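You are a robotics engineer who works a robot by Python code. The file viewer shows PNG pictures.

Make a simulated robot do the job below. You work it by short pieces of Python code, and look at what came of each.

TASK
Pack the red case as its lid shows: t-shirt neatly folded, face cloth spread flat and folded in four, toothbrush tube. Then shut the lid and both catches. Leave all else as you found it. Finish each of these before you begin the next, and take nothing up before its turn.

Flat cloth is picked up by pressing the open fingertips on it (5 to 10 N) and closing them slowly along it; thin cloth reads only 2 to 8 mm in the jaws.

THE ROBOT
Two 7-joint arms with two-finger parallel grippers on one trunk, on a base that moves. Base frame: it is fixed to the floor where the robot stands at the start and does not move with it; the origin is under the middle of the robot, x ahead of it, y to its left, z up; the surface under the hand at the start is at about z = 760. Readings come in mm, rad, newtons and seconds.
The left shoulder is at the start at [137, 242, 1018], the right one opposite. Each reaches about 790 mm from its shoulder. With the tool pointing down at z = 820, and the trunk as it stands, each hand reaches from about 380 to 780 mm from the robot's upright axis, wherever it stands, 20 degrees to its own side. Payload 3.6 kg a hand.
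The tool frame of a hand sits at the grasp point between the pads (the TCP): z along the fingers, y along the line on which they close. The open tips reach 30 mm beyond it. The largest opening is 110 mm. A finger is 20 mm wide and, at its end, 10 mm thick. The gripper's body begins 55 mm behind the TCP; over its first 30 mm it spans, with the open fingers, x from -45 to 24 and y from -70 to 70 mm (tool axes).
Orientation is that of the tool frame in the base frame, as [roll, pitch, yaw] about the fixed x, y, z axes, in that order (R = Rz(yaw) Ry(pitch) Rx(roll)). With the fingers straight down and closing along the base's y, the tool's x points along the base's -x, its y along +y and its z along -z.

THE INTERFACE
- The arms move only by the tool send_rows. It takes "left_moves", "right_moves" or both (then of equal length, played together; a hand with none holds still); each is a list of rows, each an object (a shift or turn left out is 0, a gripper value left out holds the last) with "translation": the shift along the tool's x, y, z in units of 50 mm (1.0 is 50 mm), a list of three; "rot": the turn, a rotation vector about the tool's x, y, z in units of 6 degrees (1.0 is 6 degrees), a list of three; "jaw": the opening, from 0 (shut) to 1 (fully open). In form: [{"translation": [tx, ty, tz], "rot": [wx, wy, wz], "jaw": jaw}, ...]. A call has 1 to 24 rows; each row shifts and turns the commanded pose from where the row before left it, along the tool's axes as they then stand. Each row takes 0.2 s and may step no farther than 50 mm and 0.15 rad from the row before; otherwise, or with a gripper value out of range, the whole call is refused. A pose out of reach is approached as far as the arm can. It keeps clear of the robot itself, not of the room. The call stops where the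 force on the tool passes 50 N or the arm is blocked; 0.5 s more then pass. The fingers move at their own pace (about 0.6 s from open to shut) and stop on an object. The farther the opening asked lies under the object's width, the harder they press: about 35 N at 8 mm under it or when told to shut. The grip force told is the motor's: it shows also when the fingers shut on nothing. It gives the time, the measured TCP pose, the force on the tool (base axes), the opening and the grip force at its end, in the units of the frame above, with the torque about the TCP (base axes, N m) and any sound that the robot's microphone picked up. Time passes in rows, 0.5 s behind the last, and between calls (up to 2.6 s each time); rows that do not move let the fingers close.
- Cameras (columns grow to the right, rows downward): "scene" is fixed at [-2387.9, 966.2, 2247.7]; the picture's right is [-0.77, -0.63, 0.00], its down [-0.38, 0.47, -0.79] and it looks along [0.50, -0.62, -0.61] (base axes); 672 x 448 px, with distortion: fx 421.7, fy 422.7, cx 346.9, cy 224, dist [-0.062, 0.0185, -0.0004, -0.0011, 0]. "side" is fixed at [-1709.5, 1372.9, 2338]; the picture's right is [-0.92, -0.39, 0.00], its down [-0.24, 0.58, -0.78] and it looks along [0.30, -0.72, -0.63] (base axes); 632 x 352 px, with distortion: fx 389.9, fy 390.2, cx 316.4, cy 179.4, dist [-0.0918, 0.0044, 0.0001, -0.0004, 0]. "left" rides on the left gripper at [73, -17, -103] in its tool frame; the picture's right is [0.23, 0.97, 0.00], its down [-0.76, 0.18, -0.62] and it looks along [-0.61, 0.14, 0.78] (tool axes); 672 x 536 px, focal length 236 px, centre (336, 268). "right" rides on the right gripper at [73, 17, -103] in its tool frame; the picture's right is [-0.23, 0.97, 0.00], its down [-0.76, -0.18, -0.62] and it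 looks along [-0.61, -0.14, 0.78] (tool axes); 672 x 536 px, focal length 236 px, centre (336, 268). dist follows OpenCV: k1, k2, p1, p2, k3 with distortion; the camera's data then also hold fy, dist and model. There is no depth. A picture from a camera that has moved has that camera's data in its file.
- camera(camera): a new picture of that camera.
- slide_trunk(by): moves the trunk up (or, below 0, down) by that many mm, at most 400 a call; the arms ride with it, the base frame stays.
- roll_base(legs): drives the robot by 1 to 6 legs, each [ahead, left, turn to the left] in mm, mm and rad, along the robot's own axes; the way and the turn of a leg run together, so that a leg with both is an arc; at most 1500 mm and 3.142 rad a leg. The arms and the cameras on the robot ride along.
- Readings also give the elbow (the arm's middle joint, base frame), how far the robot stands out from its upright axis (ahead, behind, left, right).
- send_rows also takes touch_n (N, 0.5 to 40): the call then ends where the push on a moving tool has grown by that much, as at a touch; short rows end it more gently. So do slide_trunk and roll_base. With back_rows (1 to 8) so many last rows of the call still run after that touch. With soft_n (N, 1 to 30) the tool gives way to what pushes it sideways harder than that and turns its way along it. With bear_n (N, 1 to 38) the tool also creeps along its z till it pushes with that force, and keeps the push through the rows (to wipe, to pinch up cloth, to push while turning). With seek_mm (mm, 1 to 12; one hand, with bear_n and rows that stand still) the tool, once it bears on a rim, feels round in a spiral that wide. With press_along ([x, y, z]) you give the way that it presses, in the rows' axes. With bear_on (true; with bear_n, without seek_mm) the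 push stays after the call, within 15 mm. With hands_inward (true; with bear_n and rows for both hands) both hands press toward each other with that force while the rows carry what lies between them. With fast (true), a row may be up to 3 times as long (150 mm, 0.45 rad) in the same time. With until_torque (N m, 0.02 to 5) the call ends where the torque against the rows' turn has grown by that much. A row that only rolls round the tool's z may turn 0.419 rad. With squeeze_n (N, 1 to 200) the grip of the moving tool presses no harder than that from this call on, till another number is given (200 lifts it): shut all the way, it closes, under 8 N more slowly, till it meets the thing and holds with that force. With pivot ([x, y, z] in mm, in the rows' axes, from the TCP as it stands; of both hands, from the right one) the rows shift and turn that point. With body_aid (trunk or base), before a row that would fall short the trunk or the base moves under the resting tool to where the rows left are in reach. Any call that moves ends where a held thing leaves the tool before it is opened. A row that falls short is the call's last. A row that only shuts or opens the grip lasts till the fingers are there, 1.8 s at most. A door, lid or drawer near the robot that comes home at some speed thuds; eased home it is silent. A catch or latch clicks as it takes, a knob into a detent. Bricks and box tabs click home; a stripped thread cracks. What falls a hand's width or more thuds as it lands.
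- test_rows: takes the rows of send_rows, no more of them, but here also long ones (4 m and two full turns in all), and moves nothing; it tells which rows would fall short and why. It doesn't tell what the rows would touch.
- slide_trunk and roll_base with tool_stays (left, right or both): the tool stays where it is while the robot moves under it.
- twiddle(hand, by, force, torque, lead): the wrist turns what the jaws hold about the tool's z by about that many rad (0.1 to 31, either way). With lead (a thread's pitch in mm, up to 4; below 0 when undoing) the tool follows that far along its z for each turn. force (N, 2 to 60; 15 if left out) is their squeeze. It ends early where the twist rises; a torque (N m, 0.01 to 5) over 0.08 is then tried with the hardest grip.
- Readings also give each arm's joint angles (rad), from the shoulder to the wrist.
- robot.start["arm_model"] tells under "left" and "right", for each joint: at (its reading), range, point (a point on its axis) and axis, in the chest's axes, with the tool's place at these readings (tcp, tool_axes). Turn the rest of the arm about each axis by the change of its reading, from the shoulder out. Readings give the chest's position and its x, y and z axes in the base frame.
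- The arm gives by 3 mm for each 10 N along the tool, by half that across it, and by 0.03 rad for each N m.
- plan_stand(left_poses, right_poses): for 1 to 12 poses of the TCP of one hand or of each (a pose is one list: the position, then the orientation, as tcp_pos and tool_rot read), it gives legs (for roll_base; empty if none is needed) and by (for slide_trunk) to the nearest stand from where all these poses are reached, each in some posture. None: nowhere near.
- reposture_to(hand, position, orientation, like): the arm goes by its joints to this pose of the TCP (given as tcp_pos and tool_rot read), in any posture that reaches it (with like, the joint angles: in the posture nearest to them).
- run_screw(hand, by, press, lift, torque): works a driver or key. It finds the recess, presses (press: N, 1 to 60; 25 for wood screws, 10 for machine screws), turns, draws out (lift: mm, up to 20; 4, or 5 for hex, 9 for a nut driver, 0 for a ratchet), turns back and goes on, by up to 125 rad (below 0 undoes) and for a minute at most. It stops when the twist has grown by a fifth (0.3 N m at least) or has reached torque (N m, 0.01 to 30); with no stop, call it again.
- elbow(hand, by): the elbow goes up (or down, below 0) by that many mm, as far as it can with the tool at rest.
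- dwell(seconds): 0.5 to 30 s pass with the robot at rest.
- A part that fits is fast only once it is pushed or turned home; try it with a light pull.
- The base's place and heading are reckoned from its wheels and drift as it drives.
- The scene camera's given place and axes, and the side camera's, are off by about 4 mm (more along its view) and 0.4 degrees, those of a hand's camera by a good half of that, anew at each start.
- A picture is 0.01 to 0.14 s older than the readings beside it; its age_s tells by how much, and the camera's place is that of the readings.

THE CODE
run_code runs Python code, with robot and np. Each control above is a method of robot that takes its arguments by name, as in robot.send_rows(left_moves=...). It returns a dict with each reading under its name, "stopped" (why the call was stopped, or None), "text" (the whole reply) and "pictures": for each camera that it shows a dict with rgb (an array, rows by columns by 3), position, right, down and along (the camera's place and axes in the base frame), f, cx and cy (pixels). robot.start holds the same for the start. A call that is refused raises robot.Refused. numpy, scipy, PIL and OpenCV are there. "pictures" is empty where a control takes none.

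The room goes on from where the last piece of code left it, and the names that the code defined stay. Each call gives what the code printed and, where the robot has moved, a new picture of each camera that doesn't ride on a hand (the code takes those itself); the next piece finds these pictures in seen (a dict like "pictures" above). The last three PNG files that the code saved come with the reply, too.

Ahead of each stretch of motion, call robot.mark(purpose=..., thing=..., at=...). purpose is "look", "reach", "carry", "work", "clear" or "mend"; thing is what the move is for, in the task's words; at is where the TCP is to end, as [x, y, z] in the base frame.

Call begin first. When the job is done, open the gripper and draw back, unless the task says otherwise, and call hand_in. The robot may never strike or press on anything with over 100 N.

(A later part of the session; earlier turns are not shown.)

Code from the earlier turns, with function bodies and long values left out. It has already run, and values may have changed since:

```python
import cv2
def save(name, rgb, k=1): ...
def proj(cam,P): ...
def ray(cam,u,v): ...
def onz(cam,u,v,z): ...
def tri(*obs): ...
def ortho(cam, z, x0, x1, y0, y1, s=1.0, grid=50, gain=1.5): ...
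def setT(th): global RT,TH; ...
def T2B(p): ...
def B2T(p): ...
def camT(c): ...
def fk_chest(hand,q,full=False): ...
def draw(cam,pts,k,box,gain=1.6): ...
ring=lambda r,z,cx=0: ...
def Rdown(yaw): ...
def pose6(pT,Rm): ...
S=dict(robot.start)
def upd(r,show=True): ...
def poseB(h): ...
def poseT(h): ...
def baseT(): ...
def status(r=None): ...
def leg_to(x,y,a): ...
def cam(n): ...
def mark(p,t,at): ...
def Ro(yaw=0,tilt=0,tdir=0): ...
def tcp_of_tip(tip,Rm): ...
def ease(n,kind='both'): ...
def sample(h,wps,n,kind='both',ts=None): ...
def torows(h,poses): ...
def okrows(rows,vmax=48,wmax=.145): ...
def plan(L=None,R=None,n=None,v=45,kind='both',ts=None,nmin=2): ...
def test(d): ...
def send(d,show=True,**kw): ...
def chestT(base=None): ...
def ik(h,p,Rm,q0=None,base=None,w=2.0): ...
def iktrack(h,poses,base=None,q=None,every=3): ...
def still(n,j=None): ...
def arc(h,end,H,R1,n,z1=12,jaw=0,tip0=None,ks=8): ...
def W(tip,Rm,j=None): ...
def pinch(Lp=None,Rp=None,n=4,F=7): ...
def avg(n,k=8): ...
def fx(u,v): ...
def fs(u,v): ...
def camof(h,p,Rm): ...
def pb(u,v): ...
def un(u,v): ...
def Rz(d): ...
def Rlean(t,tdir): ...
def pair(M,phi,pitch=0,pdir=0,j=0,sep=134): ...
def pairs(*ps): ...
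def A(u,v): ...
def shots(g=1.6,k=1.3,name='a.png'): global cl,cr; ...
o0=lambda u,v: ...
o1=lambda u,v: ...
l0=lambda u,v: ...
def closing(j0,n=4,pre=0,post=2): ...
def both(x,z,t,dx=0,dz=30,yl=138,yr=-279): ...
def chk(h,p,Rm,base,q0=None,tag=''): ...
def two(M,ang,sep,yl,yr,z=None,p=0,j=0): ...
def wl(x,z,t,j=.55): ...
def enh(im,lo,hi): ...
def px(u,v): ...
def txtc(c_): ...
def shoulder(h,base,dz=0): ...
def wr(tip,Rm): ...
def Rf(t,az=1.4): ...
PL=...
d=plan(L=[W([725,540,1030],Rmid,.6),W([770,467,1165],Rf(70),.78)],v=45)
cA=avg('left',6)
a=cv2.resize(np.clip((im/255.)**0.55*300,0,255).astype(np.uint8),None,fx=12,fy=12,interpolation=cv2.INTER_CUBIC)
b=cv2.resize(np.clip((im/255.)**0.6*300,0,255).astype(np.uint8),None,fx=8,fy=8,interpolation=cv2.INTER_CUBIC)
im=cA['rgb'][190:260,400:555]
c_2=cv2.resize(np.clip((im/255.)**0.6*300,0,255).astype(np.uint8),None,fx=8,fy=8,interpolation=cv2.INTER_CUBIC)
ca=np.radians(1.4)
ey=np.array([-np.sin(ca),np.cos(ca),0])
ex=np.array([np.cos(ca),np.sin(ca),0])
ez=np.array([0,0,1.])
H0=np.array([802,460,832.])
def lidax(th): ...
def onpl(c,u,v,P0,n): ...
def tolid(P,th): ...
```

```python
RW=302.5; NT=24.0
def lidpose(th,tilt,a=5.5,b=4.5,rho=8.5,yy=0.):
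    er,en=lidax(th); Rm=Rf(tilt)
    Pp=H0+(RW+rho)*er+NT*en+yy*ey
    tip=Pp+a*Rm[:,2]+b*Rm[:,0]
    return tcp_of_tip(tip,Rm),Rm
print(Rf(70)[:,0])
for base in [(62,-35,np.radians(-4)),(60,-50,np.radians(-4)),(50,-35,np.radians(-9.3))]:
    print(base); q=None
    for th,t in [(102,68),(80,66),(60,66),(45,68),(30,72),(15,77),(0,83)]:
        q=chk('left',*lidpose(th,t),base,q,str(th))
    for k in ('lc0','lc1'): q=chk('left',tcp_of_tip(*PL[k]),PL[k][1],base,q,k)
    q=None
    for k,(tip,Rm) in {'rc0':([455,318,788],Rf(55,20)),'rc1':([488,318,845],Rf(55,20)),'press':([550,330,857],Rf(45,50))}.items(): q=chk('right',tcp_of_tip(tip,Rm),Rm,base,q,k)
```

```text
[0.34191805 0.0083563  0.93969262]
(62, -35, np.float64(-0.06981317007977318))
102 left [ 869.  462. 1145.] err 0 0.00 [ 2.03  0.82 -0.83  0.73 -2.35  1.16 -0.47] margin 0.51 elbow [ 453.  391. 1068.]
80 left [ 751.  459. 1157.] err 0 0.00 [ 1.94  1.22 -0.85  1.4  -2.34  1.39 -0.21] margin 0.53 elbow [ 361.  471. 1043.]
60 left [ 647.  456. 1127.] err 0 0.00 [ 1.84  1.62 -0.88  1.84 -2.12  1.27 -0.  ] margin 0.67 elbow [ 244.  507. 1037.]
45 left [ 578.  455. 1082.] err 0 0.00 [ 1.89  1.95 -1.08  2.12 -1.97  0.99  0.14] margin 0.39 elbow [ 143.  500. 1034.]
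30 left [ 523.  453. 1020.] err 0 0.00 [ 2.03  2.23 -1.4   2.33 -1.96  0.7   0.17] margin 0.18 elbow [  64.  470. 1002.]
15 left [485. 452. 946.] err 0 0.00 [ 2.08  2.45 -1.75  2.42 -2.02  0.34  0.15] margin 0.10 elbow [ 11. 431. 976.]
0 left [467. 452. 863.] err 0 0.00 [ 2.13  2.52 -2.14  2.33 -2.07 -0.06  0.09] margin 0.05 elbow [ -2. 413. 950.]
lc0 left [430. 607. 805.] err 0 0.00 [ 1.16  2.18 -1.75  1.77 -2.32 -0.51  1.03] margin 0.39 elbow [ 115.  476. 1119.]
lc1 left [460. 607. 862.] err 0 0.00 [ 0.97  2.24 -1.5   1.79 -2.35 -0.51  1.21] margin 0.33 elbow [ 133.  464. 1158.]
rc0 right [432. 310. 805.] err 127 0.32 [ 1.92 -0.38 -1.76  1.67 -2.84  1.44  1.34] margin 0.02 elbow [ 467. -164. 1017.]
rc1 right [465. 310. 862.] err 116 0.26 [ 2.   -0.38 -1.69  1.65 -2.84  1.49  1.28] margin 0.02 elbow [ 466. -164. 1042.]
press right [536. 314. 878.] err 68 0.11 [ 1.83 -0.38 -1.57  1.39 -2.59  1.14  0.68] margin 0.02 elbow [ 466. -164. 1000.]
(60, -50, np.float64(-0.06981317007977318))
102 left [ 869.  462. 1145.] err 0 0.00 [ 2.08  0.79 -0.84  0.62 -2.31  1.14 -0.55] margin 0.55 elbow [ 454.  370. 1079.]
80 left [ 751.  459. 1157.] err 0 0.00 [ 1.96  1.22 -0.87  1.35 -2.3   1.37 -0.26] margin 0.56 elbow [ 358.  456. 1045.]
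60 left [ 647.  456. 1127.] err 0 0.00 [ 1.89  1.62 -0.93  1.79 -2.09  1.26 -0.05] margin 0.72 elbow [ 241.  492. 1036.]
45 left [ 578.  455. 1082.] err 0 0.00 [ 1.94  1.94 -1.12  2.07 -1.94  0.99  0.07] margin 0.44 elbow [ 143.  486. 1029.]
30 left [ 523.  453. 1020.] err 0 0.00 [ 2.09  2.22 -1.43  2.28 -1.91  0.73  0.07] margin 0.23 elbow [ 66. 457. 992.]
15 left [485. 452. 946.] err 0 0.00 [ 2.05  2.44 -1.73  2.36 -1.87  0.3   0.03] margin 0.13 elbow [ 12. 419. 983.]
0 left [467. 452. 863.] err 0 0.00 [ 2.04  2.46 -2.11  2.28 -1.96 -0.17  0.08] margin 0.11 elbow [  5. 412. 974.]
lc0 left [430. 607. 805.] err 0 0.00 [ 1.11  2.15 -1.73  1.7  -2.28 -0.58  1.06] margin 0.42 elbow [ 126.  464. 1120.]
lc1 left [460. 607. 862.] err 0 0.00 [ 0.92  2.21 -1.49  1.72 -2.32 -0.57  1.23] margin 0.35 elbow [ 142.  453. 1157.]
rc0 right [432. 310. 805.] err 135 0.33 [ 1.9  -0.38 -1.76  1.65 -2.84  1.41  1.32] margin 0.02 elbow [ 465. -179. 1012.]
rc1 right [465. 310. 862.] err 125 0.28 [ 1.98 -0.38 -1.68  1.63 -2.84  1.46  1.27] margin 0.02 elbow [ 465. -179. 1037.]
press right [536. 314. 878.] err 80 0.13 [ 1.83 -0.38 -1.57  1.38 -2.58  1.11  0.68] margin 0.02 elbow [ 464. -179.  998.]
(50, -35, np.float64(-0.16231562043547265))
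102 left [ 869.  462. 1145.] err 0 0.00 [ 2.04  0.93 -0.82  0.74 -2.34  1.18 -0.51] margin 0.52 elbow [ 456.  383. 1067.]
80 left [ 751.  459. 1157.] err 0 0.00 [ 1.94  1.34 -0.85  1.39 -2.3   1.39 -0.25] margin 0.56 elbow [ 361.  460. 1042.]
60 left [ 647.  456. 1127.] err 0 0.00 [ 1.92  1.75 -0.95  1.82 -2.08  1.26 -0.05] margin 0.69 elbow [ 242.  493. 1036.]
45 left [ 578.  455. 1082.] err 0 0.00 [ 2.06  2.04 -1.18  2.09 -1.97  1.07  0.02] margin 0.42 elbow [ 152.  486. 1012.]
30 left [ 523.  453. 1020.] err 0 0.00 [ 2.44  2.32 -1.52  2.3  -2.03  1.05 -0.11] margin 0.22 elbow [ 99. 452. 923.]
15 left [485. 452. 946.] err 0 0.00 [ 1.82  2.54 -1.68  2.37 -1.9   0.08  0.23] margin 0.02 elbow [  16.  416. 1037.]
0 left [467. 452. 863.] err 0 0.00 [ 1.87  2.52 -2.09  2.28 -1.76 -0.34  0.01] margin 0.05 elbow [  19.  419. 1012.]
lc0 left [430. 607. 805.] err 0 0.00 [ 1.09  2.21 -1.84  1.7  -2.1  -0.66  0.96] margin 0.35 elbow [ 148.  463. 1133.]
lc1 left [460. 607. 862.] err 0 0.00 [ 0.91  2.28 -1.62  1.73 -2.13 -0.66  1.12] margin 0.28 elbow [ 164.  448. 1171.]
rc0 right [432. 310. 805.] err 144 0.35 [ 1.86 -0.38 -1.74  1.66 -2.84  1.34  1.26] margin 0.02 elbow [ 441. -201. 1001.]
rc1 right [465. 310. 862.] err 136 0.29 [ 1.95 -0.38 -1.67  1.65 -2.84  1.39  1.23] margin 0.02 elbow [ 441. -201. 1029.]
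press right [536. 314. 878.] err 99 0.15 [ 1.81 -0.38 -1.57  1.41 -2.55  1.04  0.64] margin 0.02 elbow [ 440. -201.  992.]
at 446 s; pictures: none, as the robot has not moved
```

```python
for base in [(62,-40,0),(64,-55,0),(66,-55,np.radians(3))]:
    print(base); q=None
    for th,t in [(102,74),(80,68),(60,64),(45,64),(30,66),(15,70),(0,78)]:
        q=chk('left',*lidpose(th,t),base,q,str(th))
for base in [(60,60,np.radians(15)),(60,40,np.radians(25)),(60,100,np.radians(20))]:
    print(base); q=np.array([2.04,2.46,-2.11,2.28,-1.96,-0.17,0.08])
    for k in ('lc0','lc1'): q=chk('left',tcp_of_tip(*PL[k]),PL[k][1],base,q,k)
    q=chk('left',tcp_of_tip([560,480,857],Rf(20)),Rf(20),base,q,'press')
    q=None
    for k,(tip,Rm) in {'rc0':([455,318,788],Rf(55,20)),'rc1':([488,318,845],Rf(55,20)),'press':([550,400,857],Rf(40,50))}.items(): q=chk('right',tcp_of_tip(tip,Rm),Rm,base,q,k)
```

```text
(62, -40, 0)
102 left [ 868.  462. 1142.] err 0 0.00 [ 1.95  0.72 -0.72  0.76 -2.36  1.02 -0.43] margin 0.50 elbow [ 442.  392. 1051.]
80 left [ 751.  459. 1156.] err 0 0.00 [ 1.86  1.09 -0.76  1.38 -2.39  1.37 -0.21] margin 0.47 elbow [ 359.  468. 1034.]
60 left [ 647.  456. 1128.] err 0 0.00 [ 1.64  1.43 -0.61  1.78 -2.24  1.42 -0.07] margin 0.63 elbow [ 261.  507. 1027.]
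45 left [ 579.  455. 1084.] err 0 0.00 [ 1.62  1.82 -0.82  2.06 -1.95  1.04  0.14] margin 0.45 elbow [ 148.  508. 1054.]
30 left [ 524.  453. 1022.] err 0 0.00 [ 1.74  2.1  -1.17  2.28 -1.92  0.71  0.25] margin 0.23 elbow [  67.  484. 1053.]
15 left [486. 452. 948.] err 0 0.00 [ 1.9   2.27 -1.59  2.4  -2.13  0.42  0.35] margin 0.11 elbow [  19.  458. 1019.]
0 left [468. 452. 865.] err 0 0.00 [ 2.22  2.42 -2.13  2.35 -2.33  0.17  0.27] margin 0.15 elbow [ -5. 426. 938.]
(64, -55, 0)
102 left [ 868.  462. 1142.] err 0 0.00 [ 1.98  0.73 -0.76  0.69 -2.29  1.   -0.49] margin 0.58 elbow [ 442.  379. 1059.]
80 left [ 751.  459. 1156.] err 0 0.00 [ 1.92  1.13 -0.84  1.34 -2.31  1.32 -0.23] margin 0.55 elbow [ 353.  457. 1041.]
60 left [ 647.  456. 1128.] err 0 0.00 [ 1.74  1.47 -0.74  1.75 -2.17  1.37 -0.1 ] margin 0.69 elbow [ 253.  494. 1032.]
45 left [ 579.  455. 1084.] err 0 0.00 [ 1.77  1.81 -0.95  2.02 -1.94  1.08  0.06] margin 0.49 elbow [ 151.  494. 1043.]
30 left [ 524.  453. 1022.] err 0 0.00 [ 1.87  2.09 -1.25  2.24 -1.88  0.77  0.12] margin 0.27 elbow [  70.  471. 1032.]
15 left [486. 452. 948.] err 0 0.00 [ 1.97  2.28 -1.62  2.36 -1.97  0.46  0.15] margin 0.16 elbow [  19.  441. 1005.]
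0 left [468. 452. 865.] err 0 0.00 [ 2.19  2.41 -2.1   2.31 -1.99  0.13 -0.02] margin 0.16 elbow [ -2. 413. 944.]
(66, -55, np.float64(0.05235987755982989))
102 left [ 868.  462. 1142.] err 0 0.00 [ 2.01  0.64 -0.79  0.6  -2.25  0.96 -0.51] margin 0.57 elbow [ 439.  374. 1068.]
80 left [ 751.  459. 1156.] err 0 0.00 [ 1.97  1.05 -0.92  1.31 -2.29  1.28 -0.2 ] margin 0.57 elbow [ 347.  460. 1048.]
60 left [ 647.  456. 1128.] err 0 0.00 [ 1.88  1.39 -0.89  1.73 -2.18  1.36 -0.07] margin 0.68 elbow [ 251.  498. 1036.]
45 left [ 579.  455. 1084.] err 0 0.00 [ 1.79  1.71 -0.96  2.01 -2.    1.11  0.08] margin 0.50 elbow [ 155.  503. 1038.]
30 left [ 524.  453. 1022.] err 0 0.00 [ 1.83  2.   -1.22  2.24 -1.93  0.77  0.19] margin 0.27 elbow [  70.  482. 1037.]
15 left [486. 452. 948.] err 0 0.00 [ 1.91  2.18 -1.6   2.36 -2.1   0.42  0.33] margin 0.15 elbow [  19.  456. 1018.]
0 left [468. 452. 865.] err 0 0.00 [ 1.62  2.14 -1.88  2.32 -1.15 -0.4  -0.43] margin 0.20 elbow [  33.  462. 1051.]
(60, 60, np.float64(0.2617993877991494))
lc0 left [430. 607. 805.] err 0 0.00 [ 2.02  1.83 -2.05  2.18 -2.28  0.42  0.33] margin 0.33 elbow [ -2. 611. 999.]
lc1 left [460. 607. 862.] err 0 0.00 [ 2.06  1.76 -1.87  2.17 -2.14  0.62  0.21] margin 0.34 elbow [  18.  620. 1006.]
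press left [550. 480. 885.] err 0 0.00 [ 2.32  1.03 -1.94  1.93 -2.    1.42  0.26] margin 0.58 elbow [ 231.  616. 1084.]
rc0 right [432. 310. 805.] err 20 0.06 [ 2.18 -0.38 -1.98  1.9  -2.84  1.9   1.72] margin 0.02 elbow [ 480.   66. 1083.]
rc1 right [465. 310. 862.] err 0 0.00 [ 2.24 -0.34 -1.89  1.87 -2.84  1.96  1.58] margin 0.02 elbow [ 481.   57. 1104.]
press right [538. 385. 880.] err 0 0.00 [ 2.05 -0.15 -1.69  1.5  -2.45  1.33  0.85] margin 0.25 elbow [ 524.   11. 1059.]
(60, 40, np.float64(0.4363323129985824))
lc0 left [430. 607. 805.] err 0 0.00 [ 2.    1.47 -2.03  2.04 -2.32  0.38  0.47] margin 0.47 elbow [   3.  618. 1012.]
lc1 left [460. 607. 862.] err 0 0.00 [ 2.07  1.42 -1.92  2.02 -2.12  0.55  0.29] margin 0.49 elbow [  21.  622. 1022.]
press left [550. 480. 885.] err 0 0.00 [ 2.27  0.73 -1.94  1.71 -1.87  1.32  0.19] margin 0.62 elbow [ 218.  584. 1100.]
rc0 right [432. 310. 805.] err 0 0.00 [ 2.19 -0.38 -2.06  1.91 -2.84  2.03  1.81] margin 0.02 elbow [ 474.  117. 1085.]
rc1 right [465. 310. 862.] err 0 0.00 [ 2.25 -0.22 -1.94  1.95 -2.84  2.05  1.63] margin 0.02 elbow [ 502.   82. 1111.]
press right [538. 385. 880.] err 0 0.00 [ 2.08  0.03 -1.74  1.65 -2.49  1.38  0.96] margin 0.38 elbow [ 557.   23. 1070.]
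(60, 100, np.float64(0.3490658503988659))
lc0 left [430. 607. 805.] err 0 0.00 [ 2.13  1.62 -2.19  2.27 -2.71  0.53  0.76] margin 0.15 elbow [   8.  669. 1004.]
lc1 left [460. 607. 862.] err 0 0.00 [ 2.15  1.56 -1.99  2.26 -2.44  0.68  0.55] margin 0.25 elbow [  28.  676. 1015.]
press left [550. 480. 885.] err 0 0.00 [ 2.28  0.79 -1.91  1.9  -1.98  1.39  0.39] margin 0.61 elbow [ 247.  639. 1098.]
rc0 right [432. 310. 805.] err 0 0.00 [ 2.26 -0.38 -2.08  2.08 -2.84  2.01  1.92] margin 0.02 elbow [ 473.  140. 1103.]
rc1 right [465. 310. 862.] err 0 0.00 [ 2.31 -0.2  -1.95  2.12 -2.83  2.02  1.73] margin 0.03 elbow [ 502.   97. 1129.]
press right [538. 385. 880.] err 0 0.00 [ 2.18  0.07 -1.82  1.8  -2.42  1.27  1.07] margin 0.44 elbow [ 552.   27. 1098.]
at 446 s; pictures: none, as the robot has not moved
```

```python
mark('reach','lid',poseT('left')[0])
r=robot.roll_base(legs=[leg_to(64,-48,0.)],tool_stays='left'); upd(r,True)
print([l for l in S['text'].split('\n') if 'leant' in l or 'sound' in l or 'stop' in l])
cB=avg('left',6)
def lidpts(th):
    er,en=lidax(th); P=[]
    for r_,y_,n_ in [(301.5,234.3,0),(301.9,-237.2,0),(302.5,232,24.3),(302.5,-236,25),(302.5,30.9,20.7),(302.5,-30,20.7),(316,31,20.7),(316,-29.5,20.7),(302.5,156.5,5),(302.5,-158,5.6)]:
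        P.append(H0+r_*er+y_*ey+n_*en)
    return P
save('a.png',draw(cB,lidpts(102),3,(40,80,600,330),1.6))
```

```text
left T [ 742.   467.  1176.2] z [ 0.94  0.03 -0.34] y [ 0.03 -1.    0.01] F [ 0.6  2.5 -0.5] w 86.0 g 0.1 q [ 1.96  1.14 -0.85  1.35 -2.3   1.31 -0.21]
right T [ 473.2 -328.   934.8] z [-0.  0. -1.] y [-0.65 -0.76  0.  ] F [ 0.   0.7 -0.3] w 34.0 g 0.1 q [ 2.17  1.2  -1.46  2.31 -2.03  2.2   1.08]
base [ 6.2430e+01 -5.0657e+01 -2.0000e-03] chest [ 179.4  -49.9 1027.2] t 449.0
[]
at 449 s; pictures: scene, side, a.png
```

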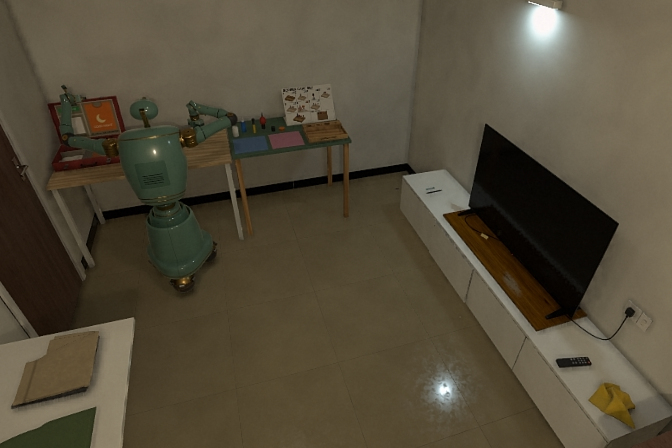

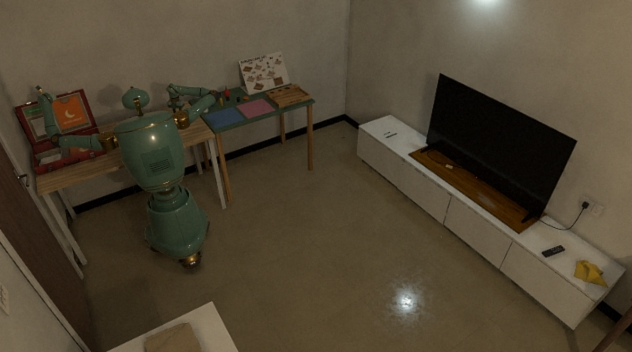

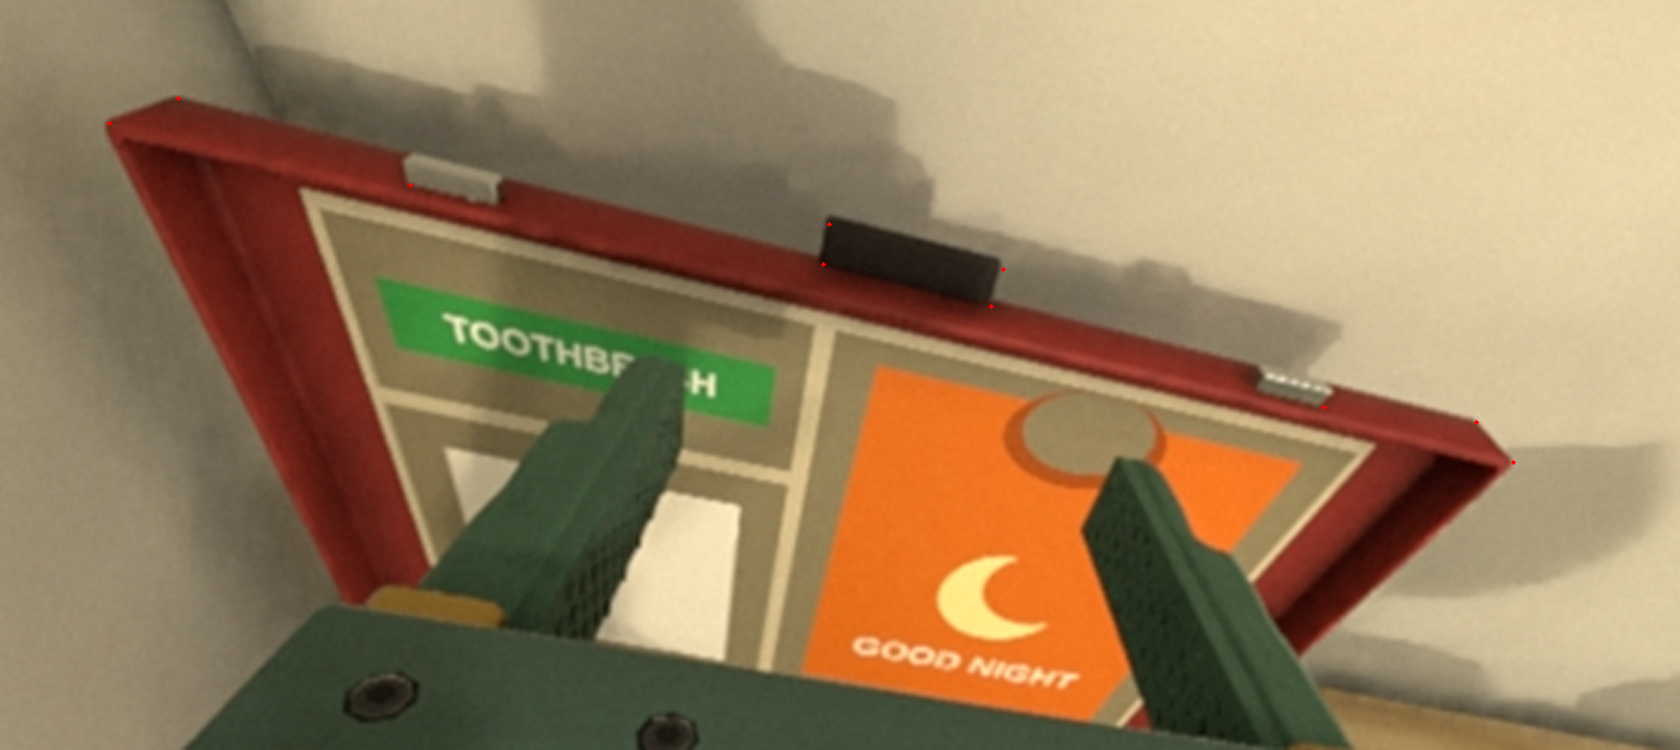

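```python
p,Rm=lidpose(102,72)
er,en=lidax(102)
pp=p+14*er-12*en
mark('reach','lid',p)
d=plan(L=[(pp,Rm,.74)],v=40); test(d); r=send(d)
cC=avg('left',6)
save('a.png',draw(cC,lidpts(102),2.5,(0,60,672,380),1.6))
print(np.round(cC['position']))
```

```text
4 rows: every row is in reach
left joints allow a turn about the tool's z of: [2.618, -3.665]
left T [ 858.8  461.8 1159.4] z [ 0.95  0.02 -0.31] y [ 0.02 -1.    0.  ] F [ 0.8  2.7 -0.8] w 83.0 g 0.2 q [ 2.04  0.75 -0.85  0.71 -2.27  1.07 -0.46]
right T [ 472.9 -327.3  935.1] z [-0.  0. -1.] y [-0.65 -0.76  0.  ] F [0.  0.5 0.1] w 34.0 g 0.1 q [ 2.17  1.2  -1.46  2.31 -2.03  2.2   1.08]
base [ 6.2320e+01 -5.0491e+01 -2.0000e-03] chest [ 179.   -49.2 1027.3] t 450.2
[ 783.  477. 1262.]
at 450 s; pictures: scene, side, a.png
```

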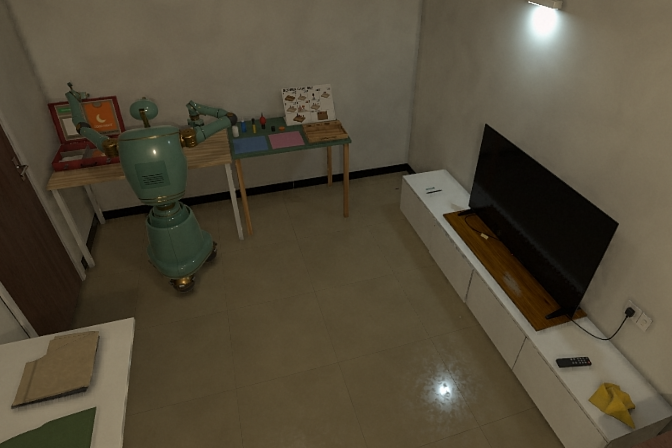

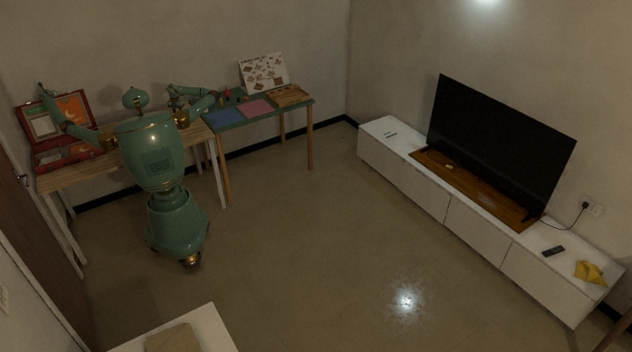

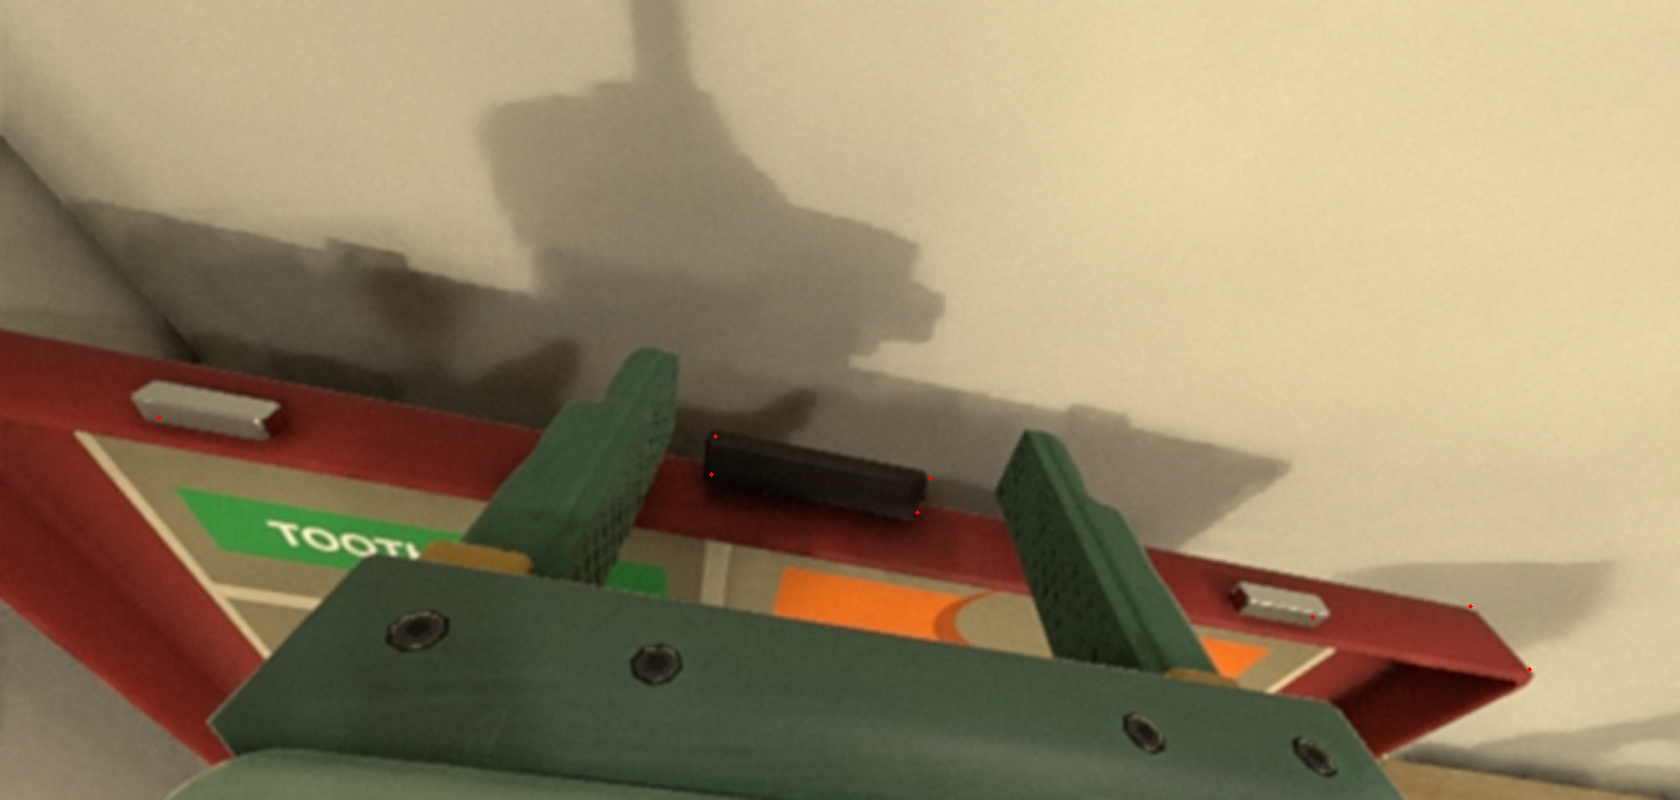

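```python
def crop(c,box,k,g=0.5):
    x0,y0,x1,y1=box
    return cv2.resize(np.clip((c['rgb'][y0:y1,x0:x1]/255.)**g*330,0,255).astype(np.uint8),None,fx=k,fy=k,interpolation=cv2.INTER_CUBIC)
save('a.png',np.vstack([crop(cB,(290,140,410,195),12),crop(cC,(265,220,385,275),12)]))
B_=lambda u,v:(cB,40+u/3,80+v/3); C_=lambda u,v:(cC,u/2.5,60+v/2.5)
for nm,b_,c_3 in [('rim R',(1513,462),(1533,678)),('back R',(1477,422),(1474,612)),('strikeL l',(409,186),(144,421)),('strikeL r',(497,206),(270,440)),('strikeR r',(1326,404),(1318,627)),('strikeR l',(1258,387),(1243,613))]:
    P,e=tri(B_(*b_),C_(*c_3)); print(nm,np.round(P,1),tolid(P,102),np.round(e,1))
```

```text
rim R [ 865.6  231.3 1131.1] [ 304.6 -230.2   -5.5] [0.3 0.3]
back R [ 890.6  231.3 1125.7] [ 304.6 -230.8   20.1] [0.3 0.3]
strikeL l [ 862.2  616.4 1129.7] [304.5 154.9   0.7] [0.5 0.5]
strikeL r [ 864.1  592.  1129.2] [304.2 130.4   2.1] [0.3 0.3]
strikeR r [ 867.3  310.8 1133.3] [ 307.5 -150.8   -2.3] [0.4 0.4]
strikeR l [ 866.   337.9 1134.3] [ 308.4 -123.6   -3.2] [0.1 0.1]
at 450 s; pictures: a.png
```

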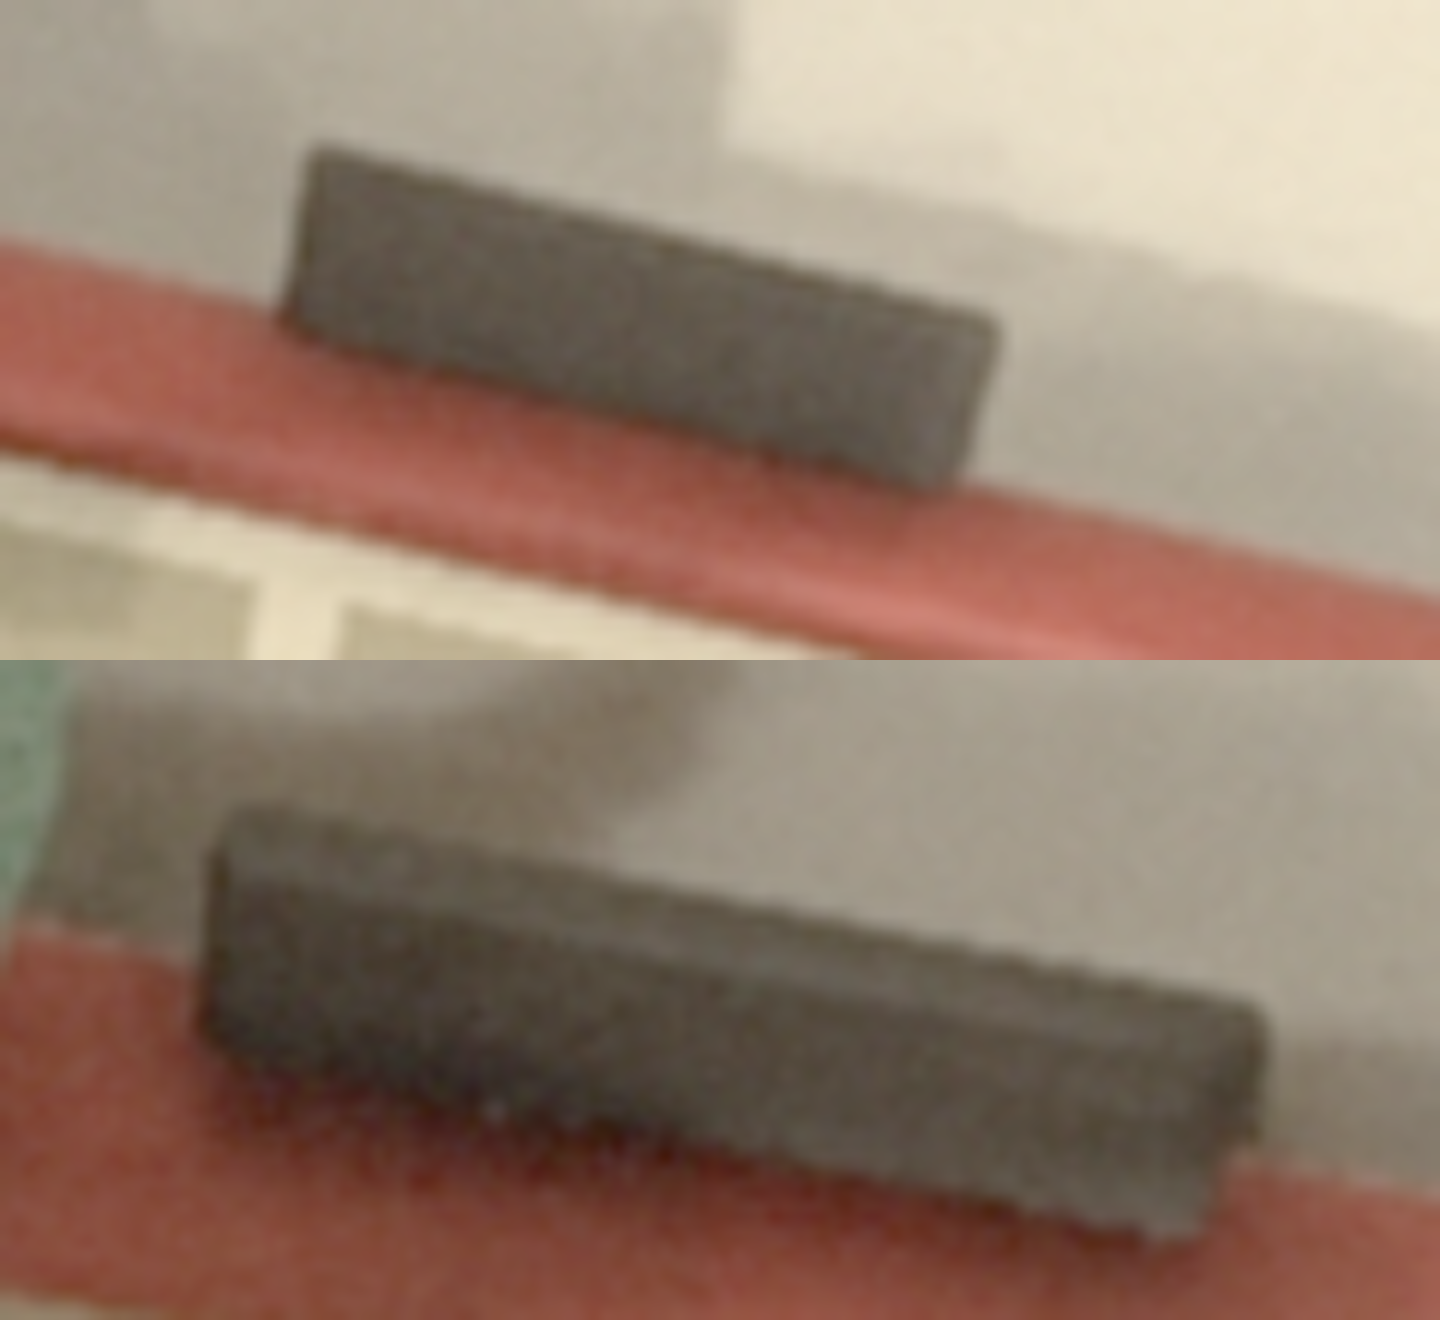

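```python
B2=lambda u,v:(cB,290+u/12,140+v/12); C2=lambda u,v:(cC,265+u/12,220+(v-660)/12)
for nm,b_,c_3 in [('base L',(278,325),(198,1040)),('base R',(955,492),(1205,1250)),('far top L',(318,140),(240,800)),('far top R',(1003,320),(1268,1005))]:
    P,e=tri(B2(*b_),C2(*c_3)); print(nm,np.round(P,1),tolid(P,102),np.round(e,1))
p0,R0=poseT('left')
pts=[p0+R0@np.array([sx*10,sy*41.5,30]) for sx in (-1,1) for sy in (-1,1)]
save('a.png',draw(cC,pts,6,(220,170,470,320),2.0))
```

```text
base L [ 878.3  494.1 1128.9] [306.4  32.2  13.7] [0. 0.]
base R [ 875.8  435.7 1131.9] [308.6 -26.1   9.2] [0. 0.]
far top L [ 885.7  493.7 1141.2] [320.   31.7  18.4] [0.1 0.1]
far top R [ 887.1  435.1 1141. ] [319.8 -26.9  18.4] [0.1 0.1]
at 450 s; pictures: a.png
```

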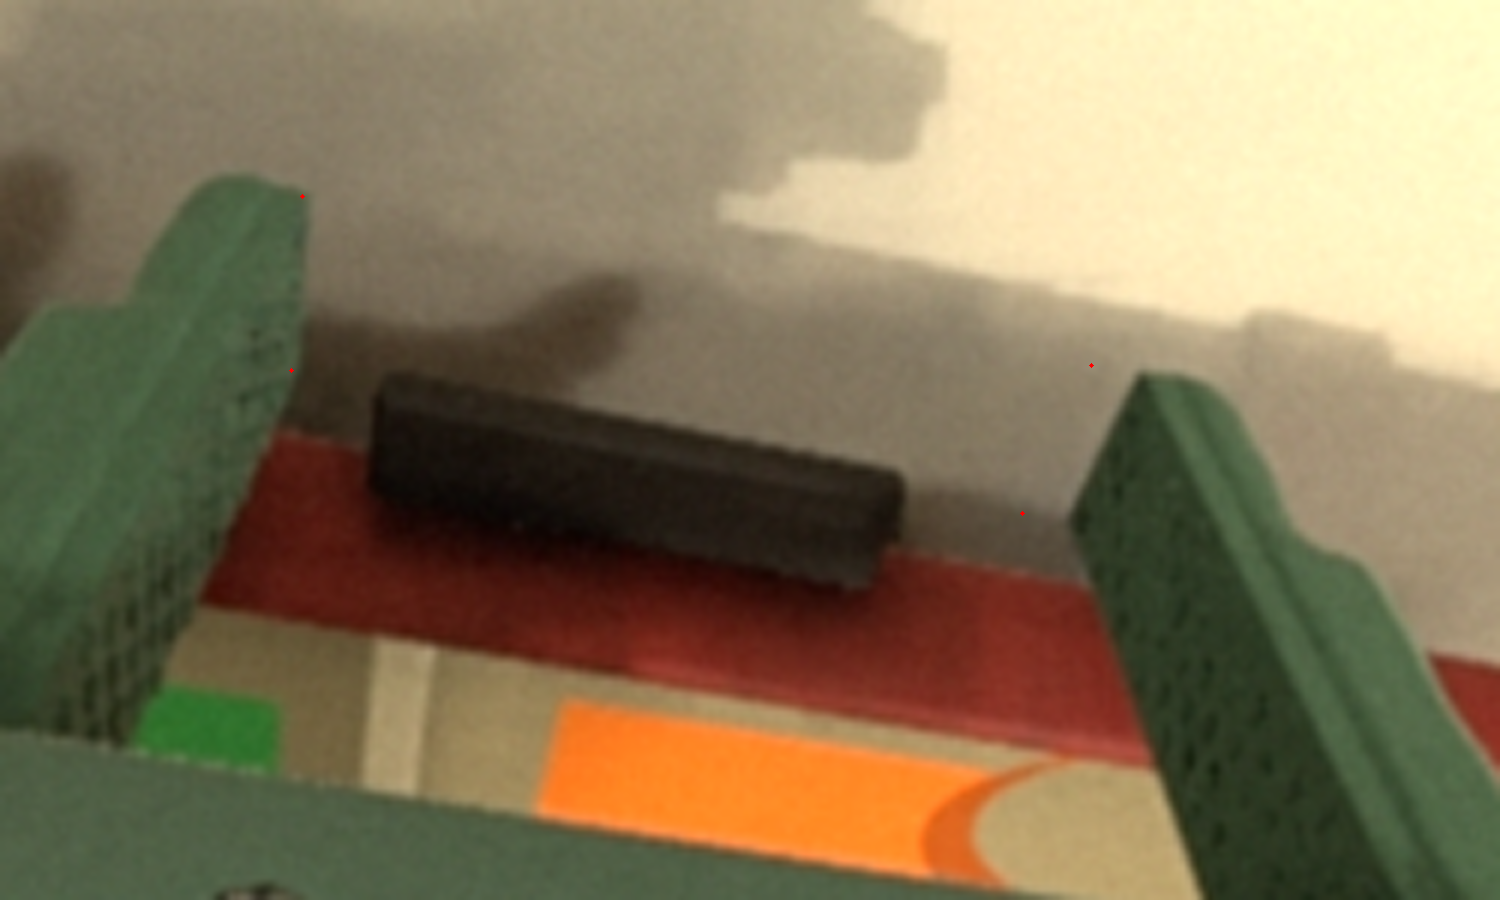

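```python
RW=305.5; NT=20.5; TH0=101
er,en=lidax(TH0)
kw=dict(a=6.5,b=4.0,yy=5.0)
p,Rm=lidpose(TH0,72,rho=8.3,**kw)
d1=plan(L=[(p+4*er,Rm,.68),(p-4*er,Rm,.68)],n=6,kind='both',ts=[.45,1])
r=send(d1,touch_n=3)
p1,R1=poseT('left'); print('rel',(p1-p)@er,(p1-p)@en,(p1-p)@ey)
cD=avg('left',4); save('a.png',crop(cD,(220,170,470,320),6,.6))
```

```text
left joints allow a turn about the tool's z of: [2.618, -3.665]
left T [ 860.1  467.1 1143.2] z [ 0.95  0.03 -0.31] y [ 0.03 -1.   -0.  ] F [ 1.   3.  -1.4] w 74.0 g 0.0 q [ 1.99  0.77 -0.84  0.75 -2.27  1.03 -0.43]
right T [ 472.9 -327.3  935. ] z [-0.  0. -1.] y [-0.65 -0.76  0.  ] F [-0.1  0.4  0. ] w 34.0 g 0.0 q [ 2.17  1.2  -1.46  2.31 -2.03  2.2   1.08]
base [ 6.2458e+01 -5.0519e+01 -2.0000e-03] chest [ 179.   -49.  1027.3] t 451.8
rel -4.042904513793463 0.10757471253357778 0.670748907456355
at 452 s; pictures: scene, side, a.png
```

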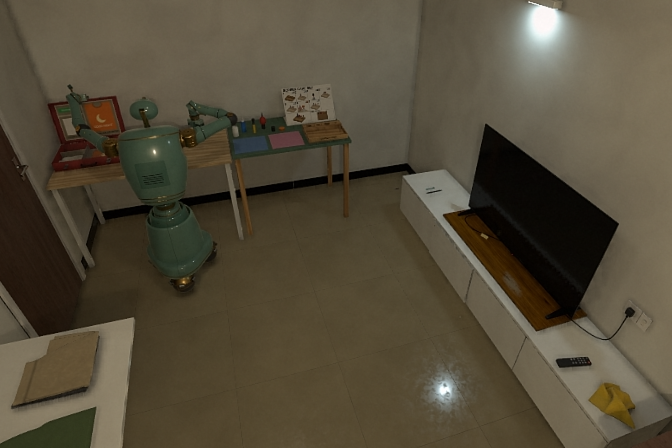

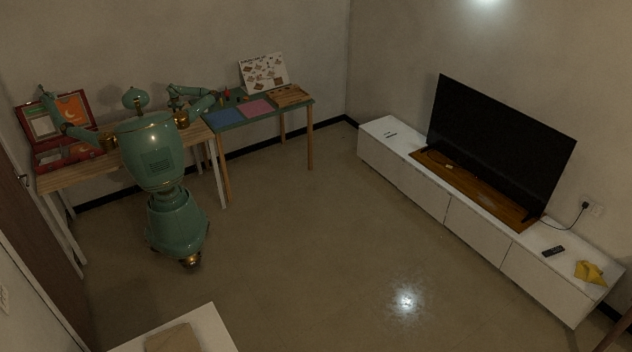

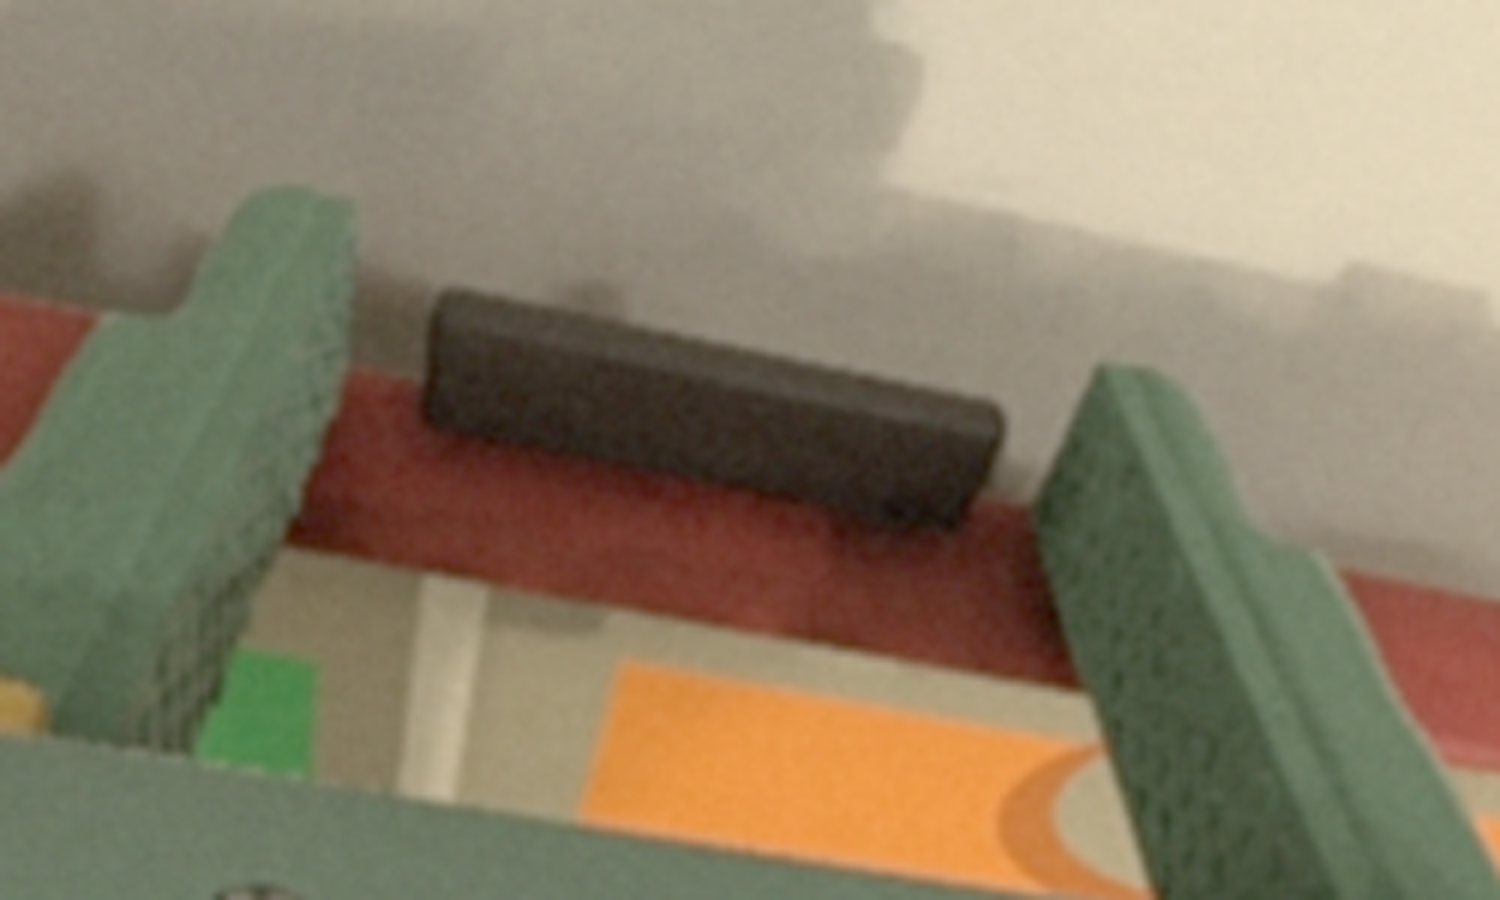

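```python
d1=plan(L=[(p1+5*en-0.5*er,Rm,.68),(p1+6*en-6*er,Rm,.68)],n=6,ts=[.4,1])
r=send(d1,touch_n=3)
p2,R2=poseT('left'); print('rel',(p2-p)@er,(p2-p)@en,(p2-p)@ey)
cD=avg('left',4); save('a.png',crop(cD,(220,170,470,320),6,.6))
```

```text
STOPPED: stopped in row 6 (left hand): the force on the tool changed by as much as was asked; the commanded pose now lies on the row's line, as far along as the tool got
left joints allow a turn about the tool's z of: [2.618, -3.665]|stopped in row 6 (left hand): the force on the tool changed by as much as was asked; the commanded pose now lies on the row's line, as far along as the tool got
left T [ 865.3  466.5 1140.3] z [ 0.95  0.02 -0.31] y [ 0.02 -1.   -0.  ] F [ 1.3  3.  -0.7] w 74.0 g 0.1 q [ 2.    0.75 -0.84  0.7  -2.25  1.02 -0.47]
right T [ 472.8 -327.5  934.9] z [-0.  0. -1.] y [-0.65 -0.76  0.  ] F [0.  0.7 0.1] w 34.0 g 0.1 q [ 2.17  1.2  -1.46  2.31 -2.03  2.2   1.08]
base [ 6.2458e+01 -5.0519e+01 -2.0000e-03] chest [ 179.   -49.3 1027.3] t 453.4
rel -5.8983242757222145 5.760712411079581 -0.08387130717055644
at 453 s; pictures: scene, side, a.png
```

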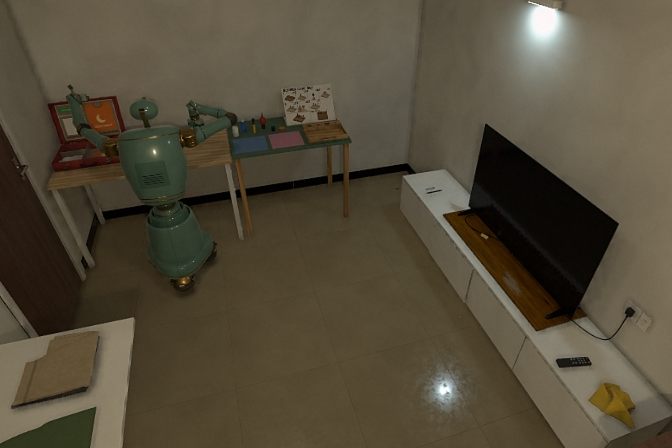

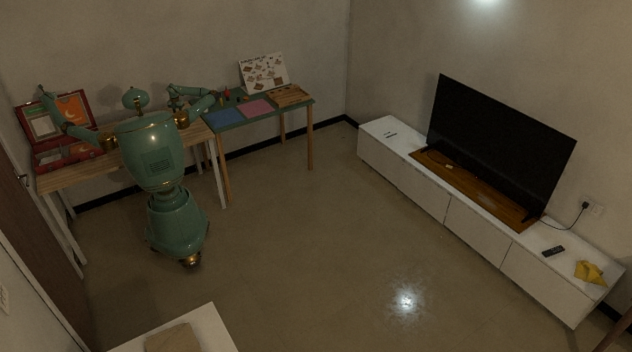

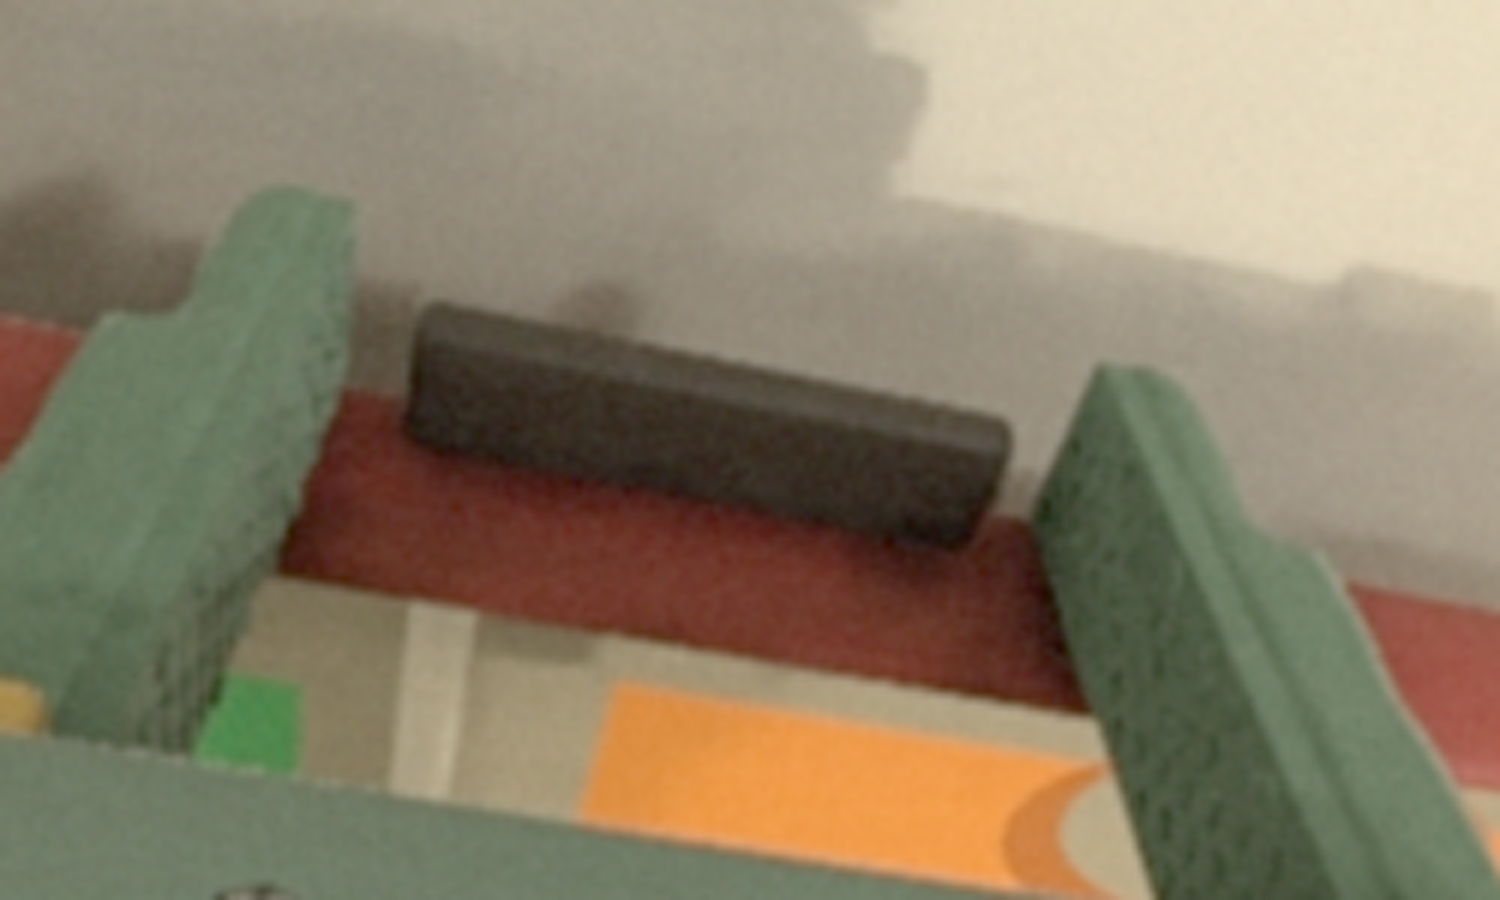

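```python
PV=np.array([-3.,0,24])
mark('work','lid',lidpose(0,78,**kw)[0])
r=send({'left_moves':still(1,0.)},squeeze_n=28)
F0=RT.T@np.array(S['left_wrist_force'])
pg,Rg=poseT('left'); Pp=pg+Rg@PV; print(tolid(Pp,TH0))
Lp=np.array([(Pp-H0)@er,(Pp-H0)@ey,(Pp-H0)@en])
def arc(th,dr=0.,dy=0.):
    e_r,e_n=lidax(th); t=np.interp(th,[0,15,30,45,60,80,101],[78,71,67,65,65,68,72]); Rm=Rf(t)
    phi=np.radians(t-(90-th)); c_=max(7*np.sin(phi)+6*np.cos(phi),7.0)-7.7
    return H0+(Lp[0]+c_+dr)*e_r+(Lp[1]+dy)*ey+Lp[2]*e_n-Rm@PV,Rm,0.
def arcrows(t0,t1,n,dr0=0,dr1=0,dy0=0,dy1=0,kind='both'):
    u=ease(n,kind); return {'left_moves':torows('left',[arc(t0+(t1-t0)*x,dr0+(dr1-dr0)*x,dy0+(dy1-dy0)*x) for x in u])}
def rep(th):
    e_r,e_n=lidax(th); F=RT.T@np.array(S['left_wrist_force'])-F0; pp,RR=poseT('left')
    print('th',th,'F r,y,n',np.round([F@e_r,F@ey,F@e_n],1),'pivot',tolid(pp+RR@PV,th),'M',S['left_moment'],[l for l in S['text'].split('\n') if 'leant' in l or 'sound' in l or 'heard' in l])
if 52<S['left_gripper_width']<66:
    d=arcrows(TH0,65,9); test(d); r=send(d); rep(65)
cD=avg('left',4); save('a.png',crop(cD,(220,170,470,320),6,.6))
```

```text
left joints allow a turn about the tool's z of: [2.618, -3.665]
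left T [ 865.1  466.9 1140.4] z [ 0.95  0.02 -0.31] y [ 0.02 -1.   -0.  ] F [1.5 4.5 0.8] w 59.8 g 28.4 q [ 2.    0.75 -0.84  0.7  -2.24  1.02 -0.48]
right T [ 472.9 -327.6  934.9] z [-0.  0. -1.] y [-0.65 -0.76  0.  ] F [0.1 0.7 0. ] w 34.0 g 0.0 q [ 2.17  1.2  -1.46  2.31 -2.03  2.2   1.08]
base [ 6.2458e+01 -5.0519e+01 -2.0000e-03] chest [ 179.   -49.3 1027.3] t 454.8
[308.9   5.3  26.7]
9 rows: every row is in reach
left joints allow a turn about the tool's z of: [2.967, -3.491]
left T [ 673.6  462.7 1136.5] z [ 0.91  0.02 -0.4 ] y [ 0.03 -1.    0.01] F [0.6 7.4 0. ] w 60.0 g 28.8 q [ 1.82  1.4  -0.82  1.67 -2.2   1.32 -0.09]
right T [ 472.8 -327.   935.2] z [-0.  0. -1.] y [-0.65 -0.76  0.  ] F [-0.1  0.5  0.2] w 34.0 g 0.0 q [ 2.17  1.2  -1.46  2.31 -2.03  2.2   1.08]
base [ 6.2458e+01 -5.0519e+01 -2.0000e-03] chest [ 178.9  -48.7 1027.3] t 457.0
th 65 F r,y,n [-0.4  2.9 -1. ] pivot [310.1   5.8  25.9] M [-0.57, 0.06, -0.36] []
at 457 s; pictures: scene, side, a.png
```

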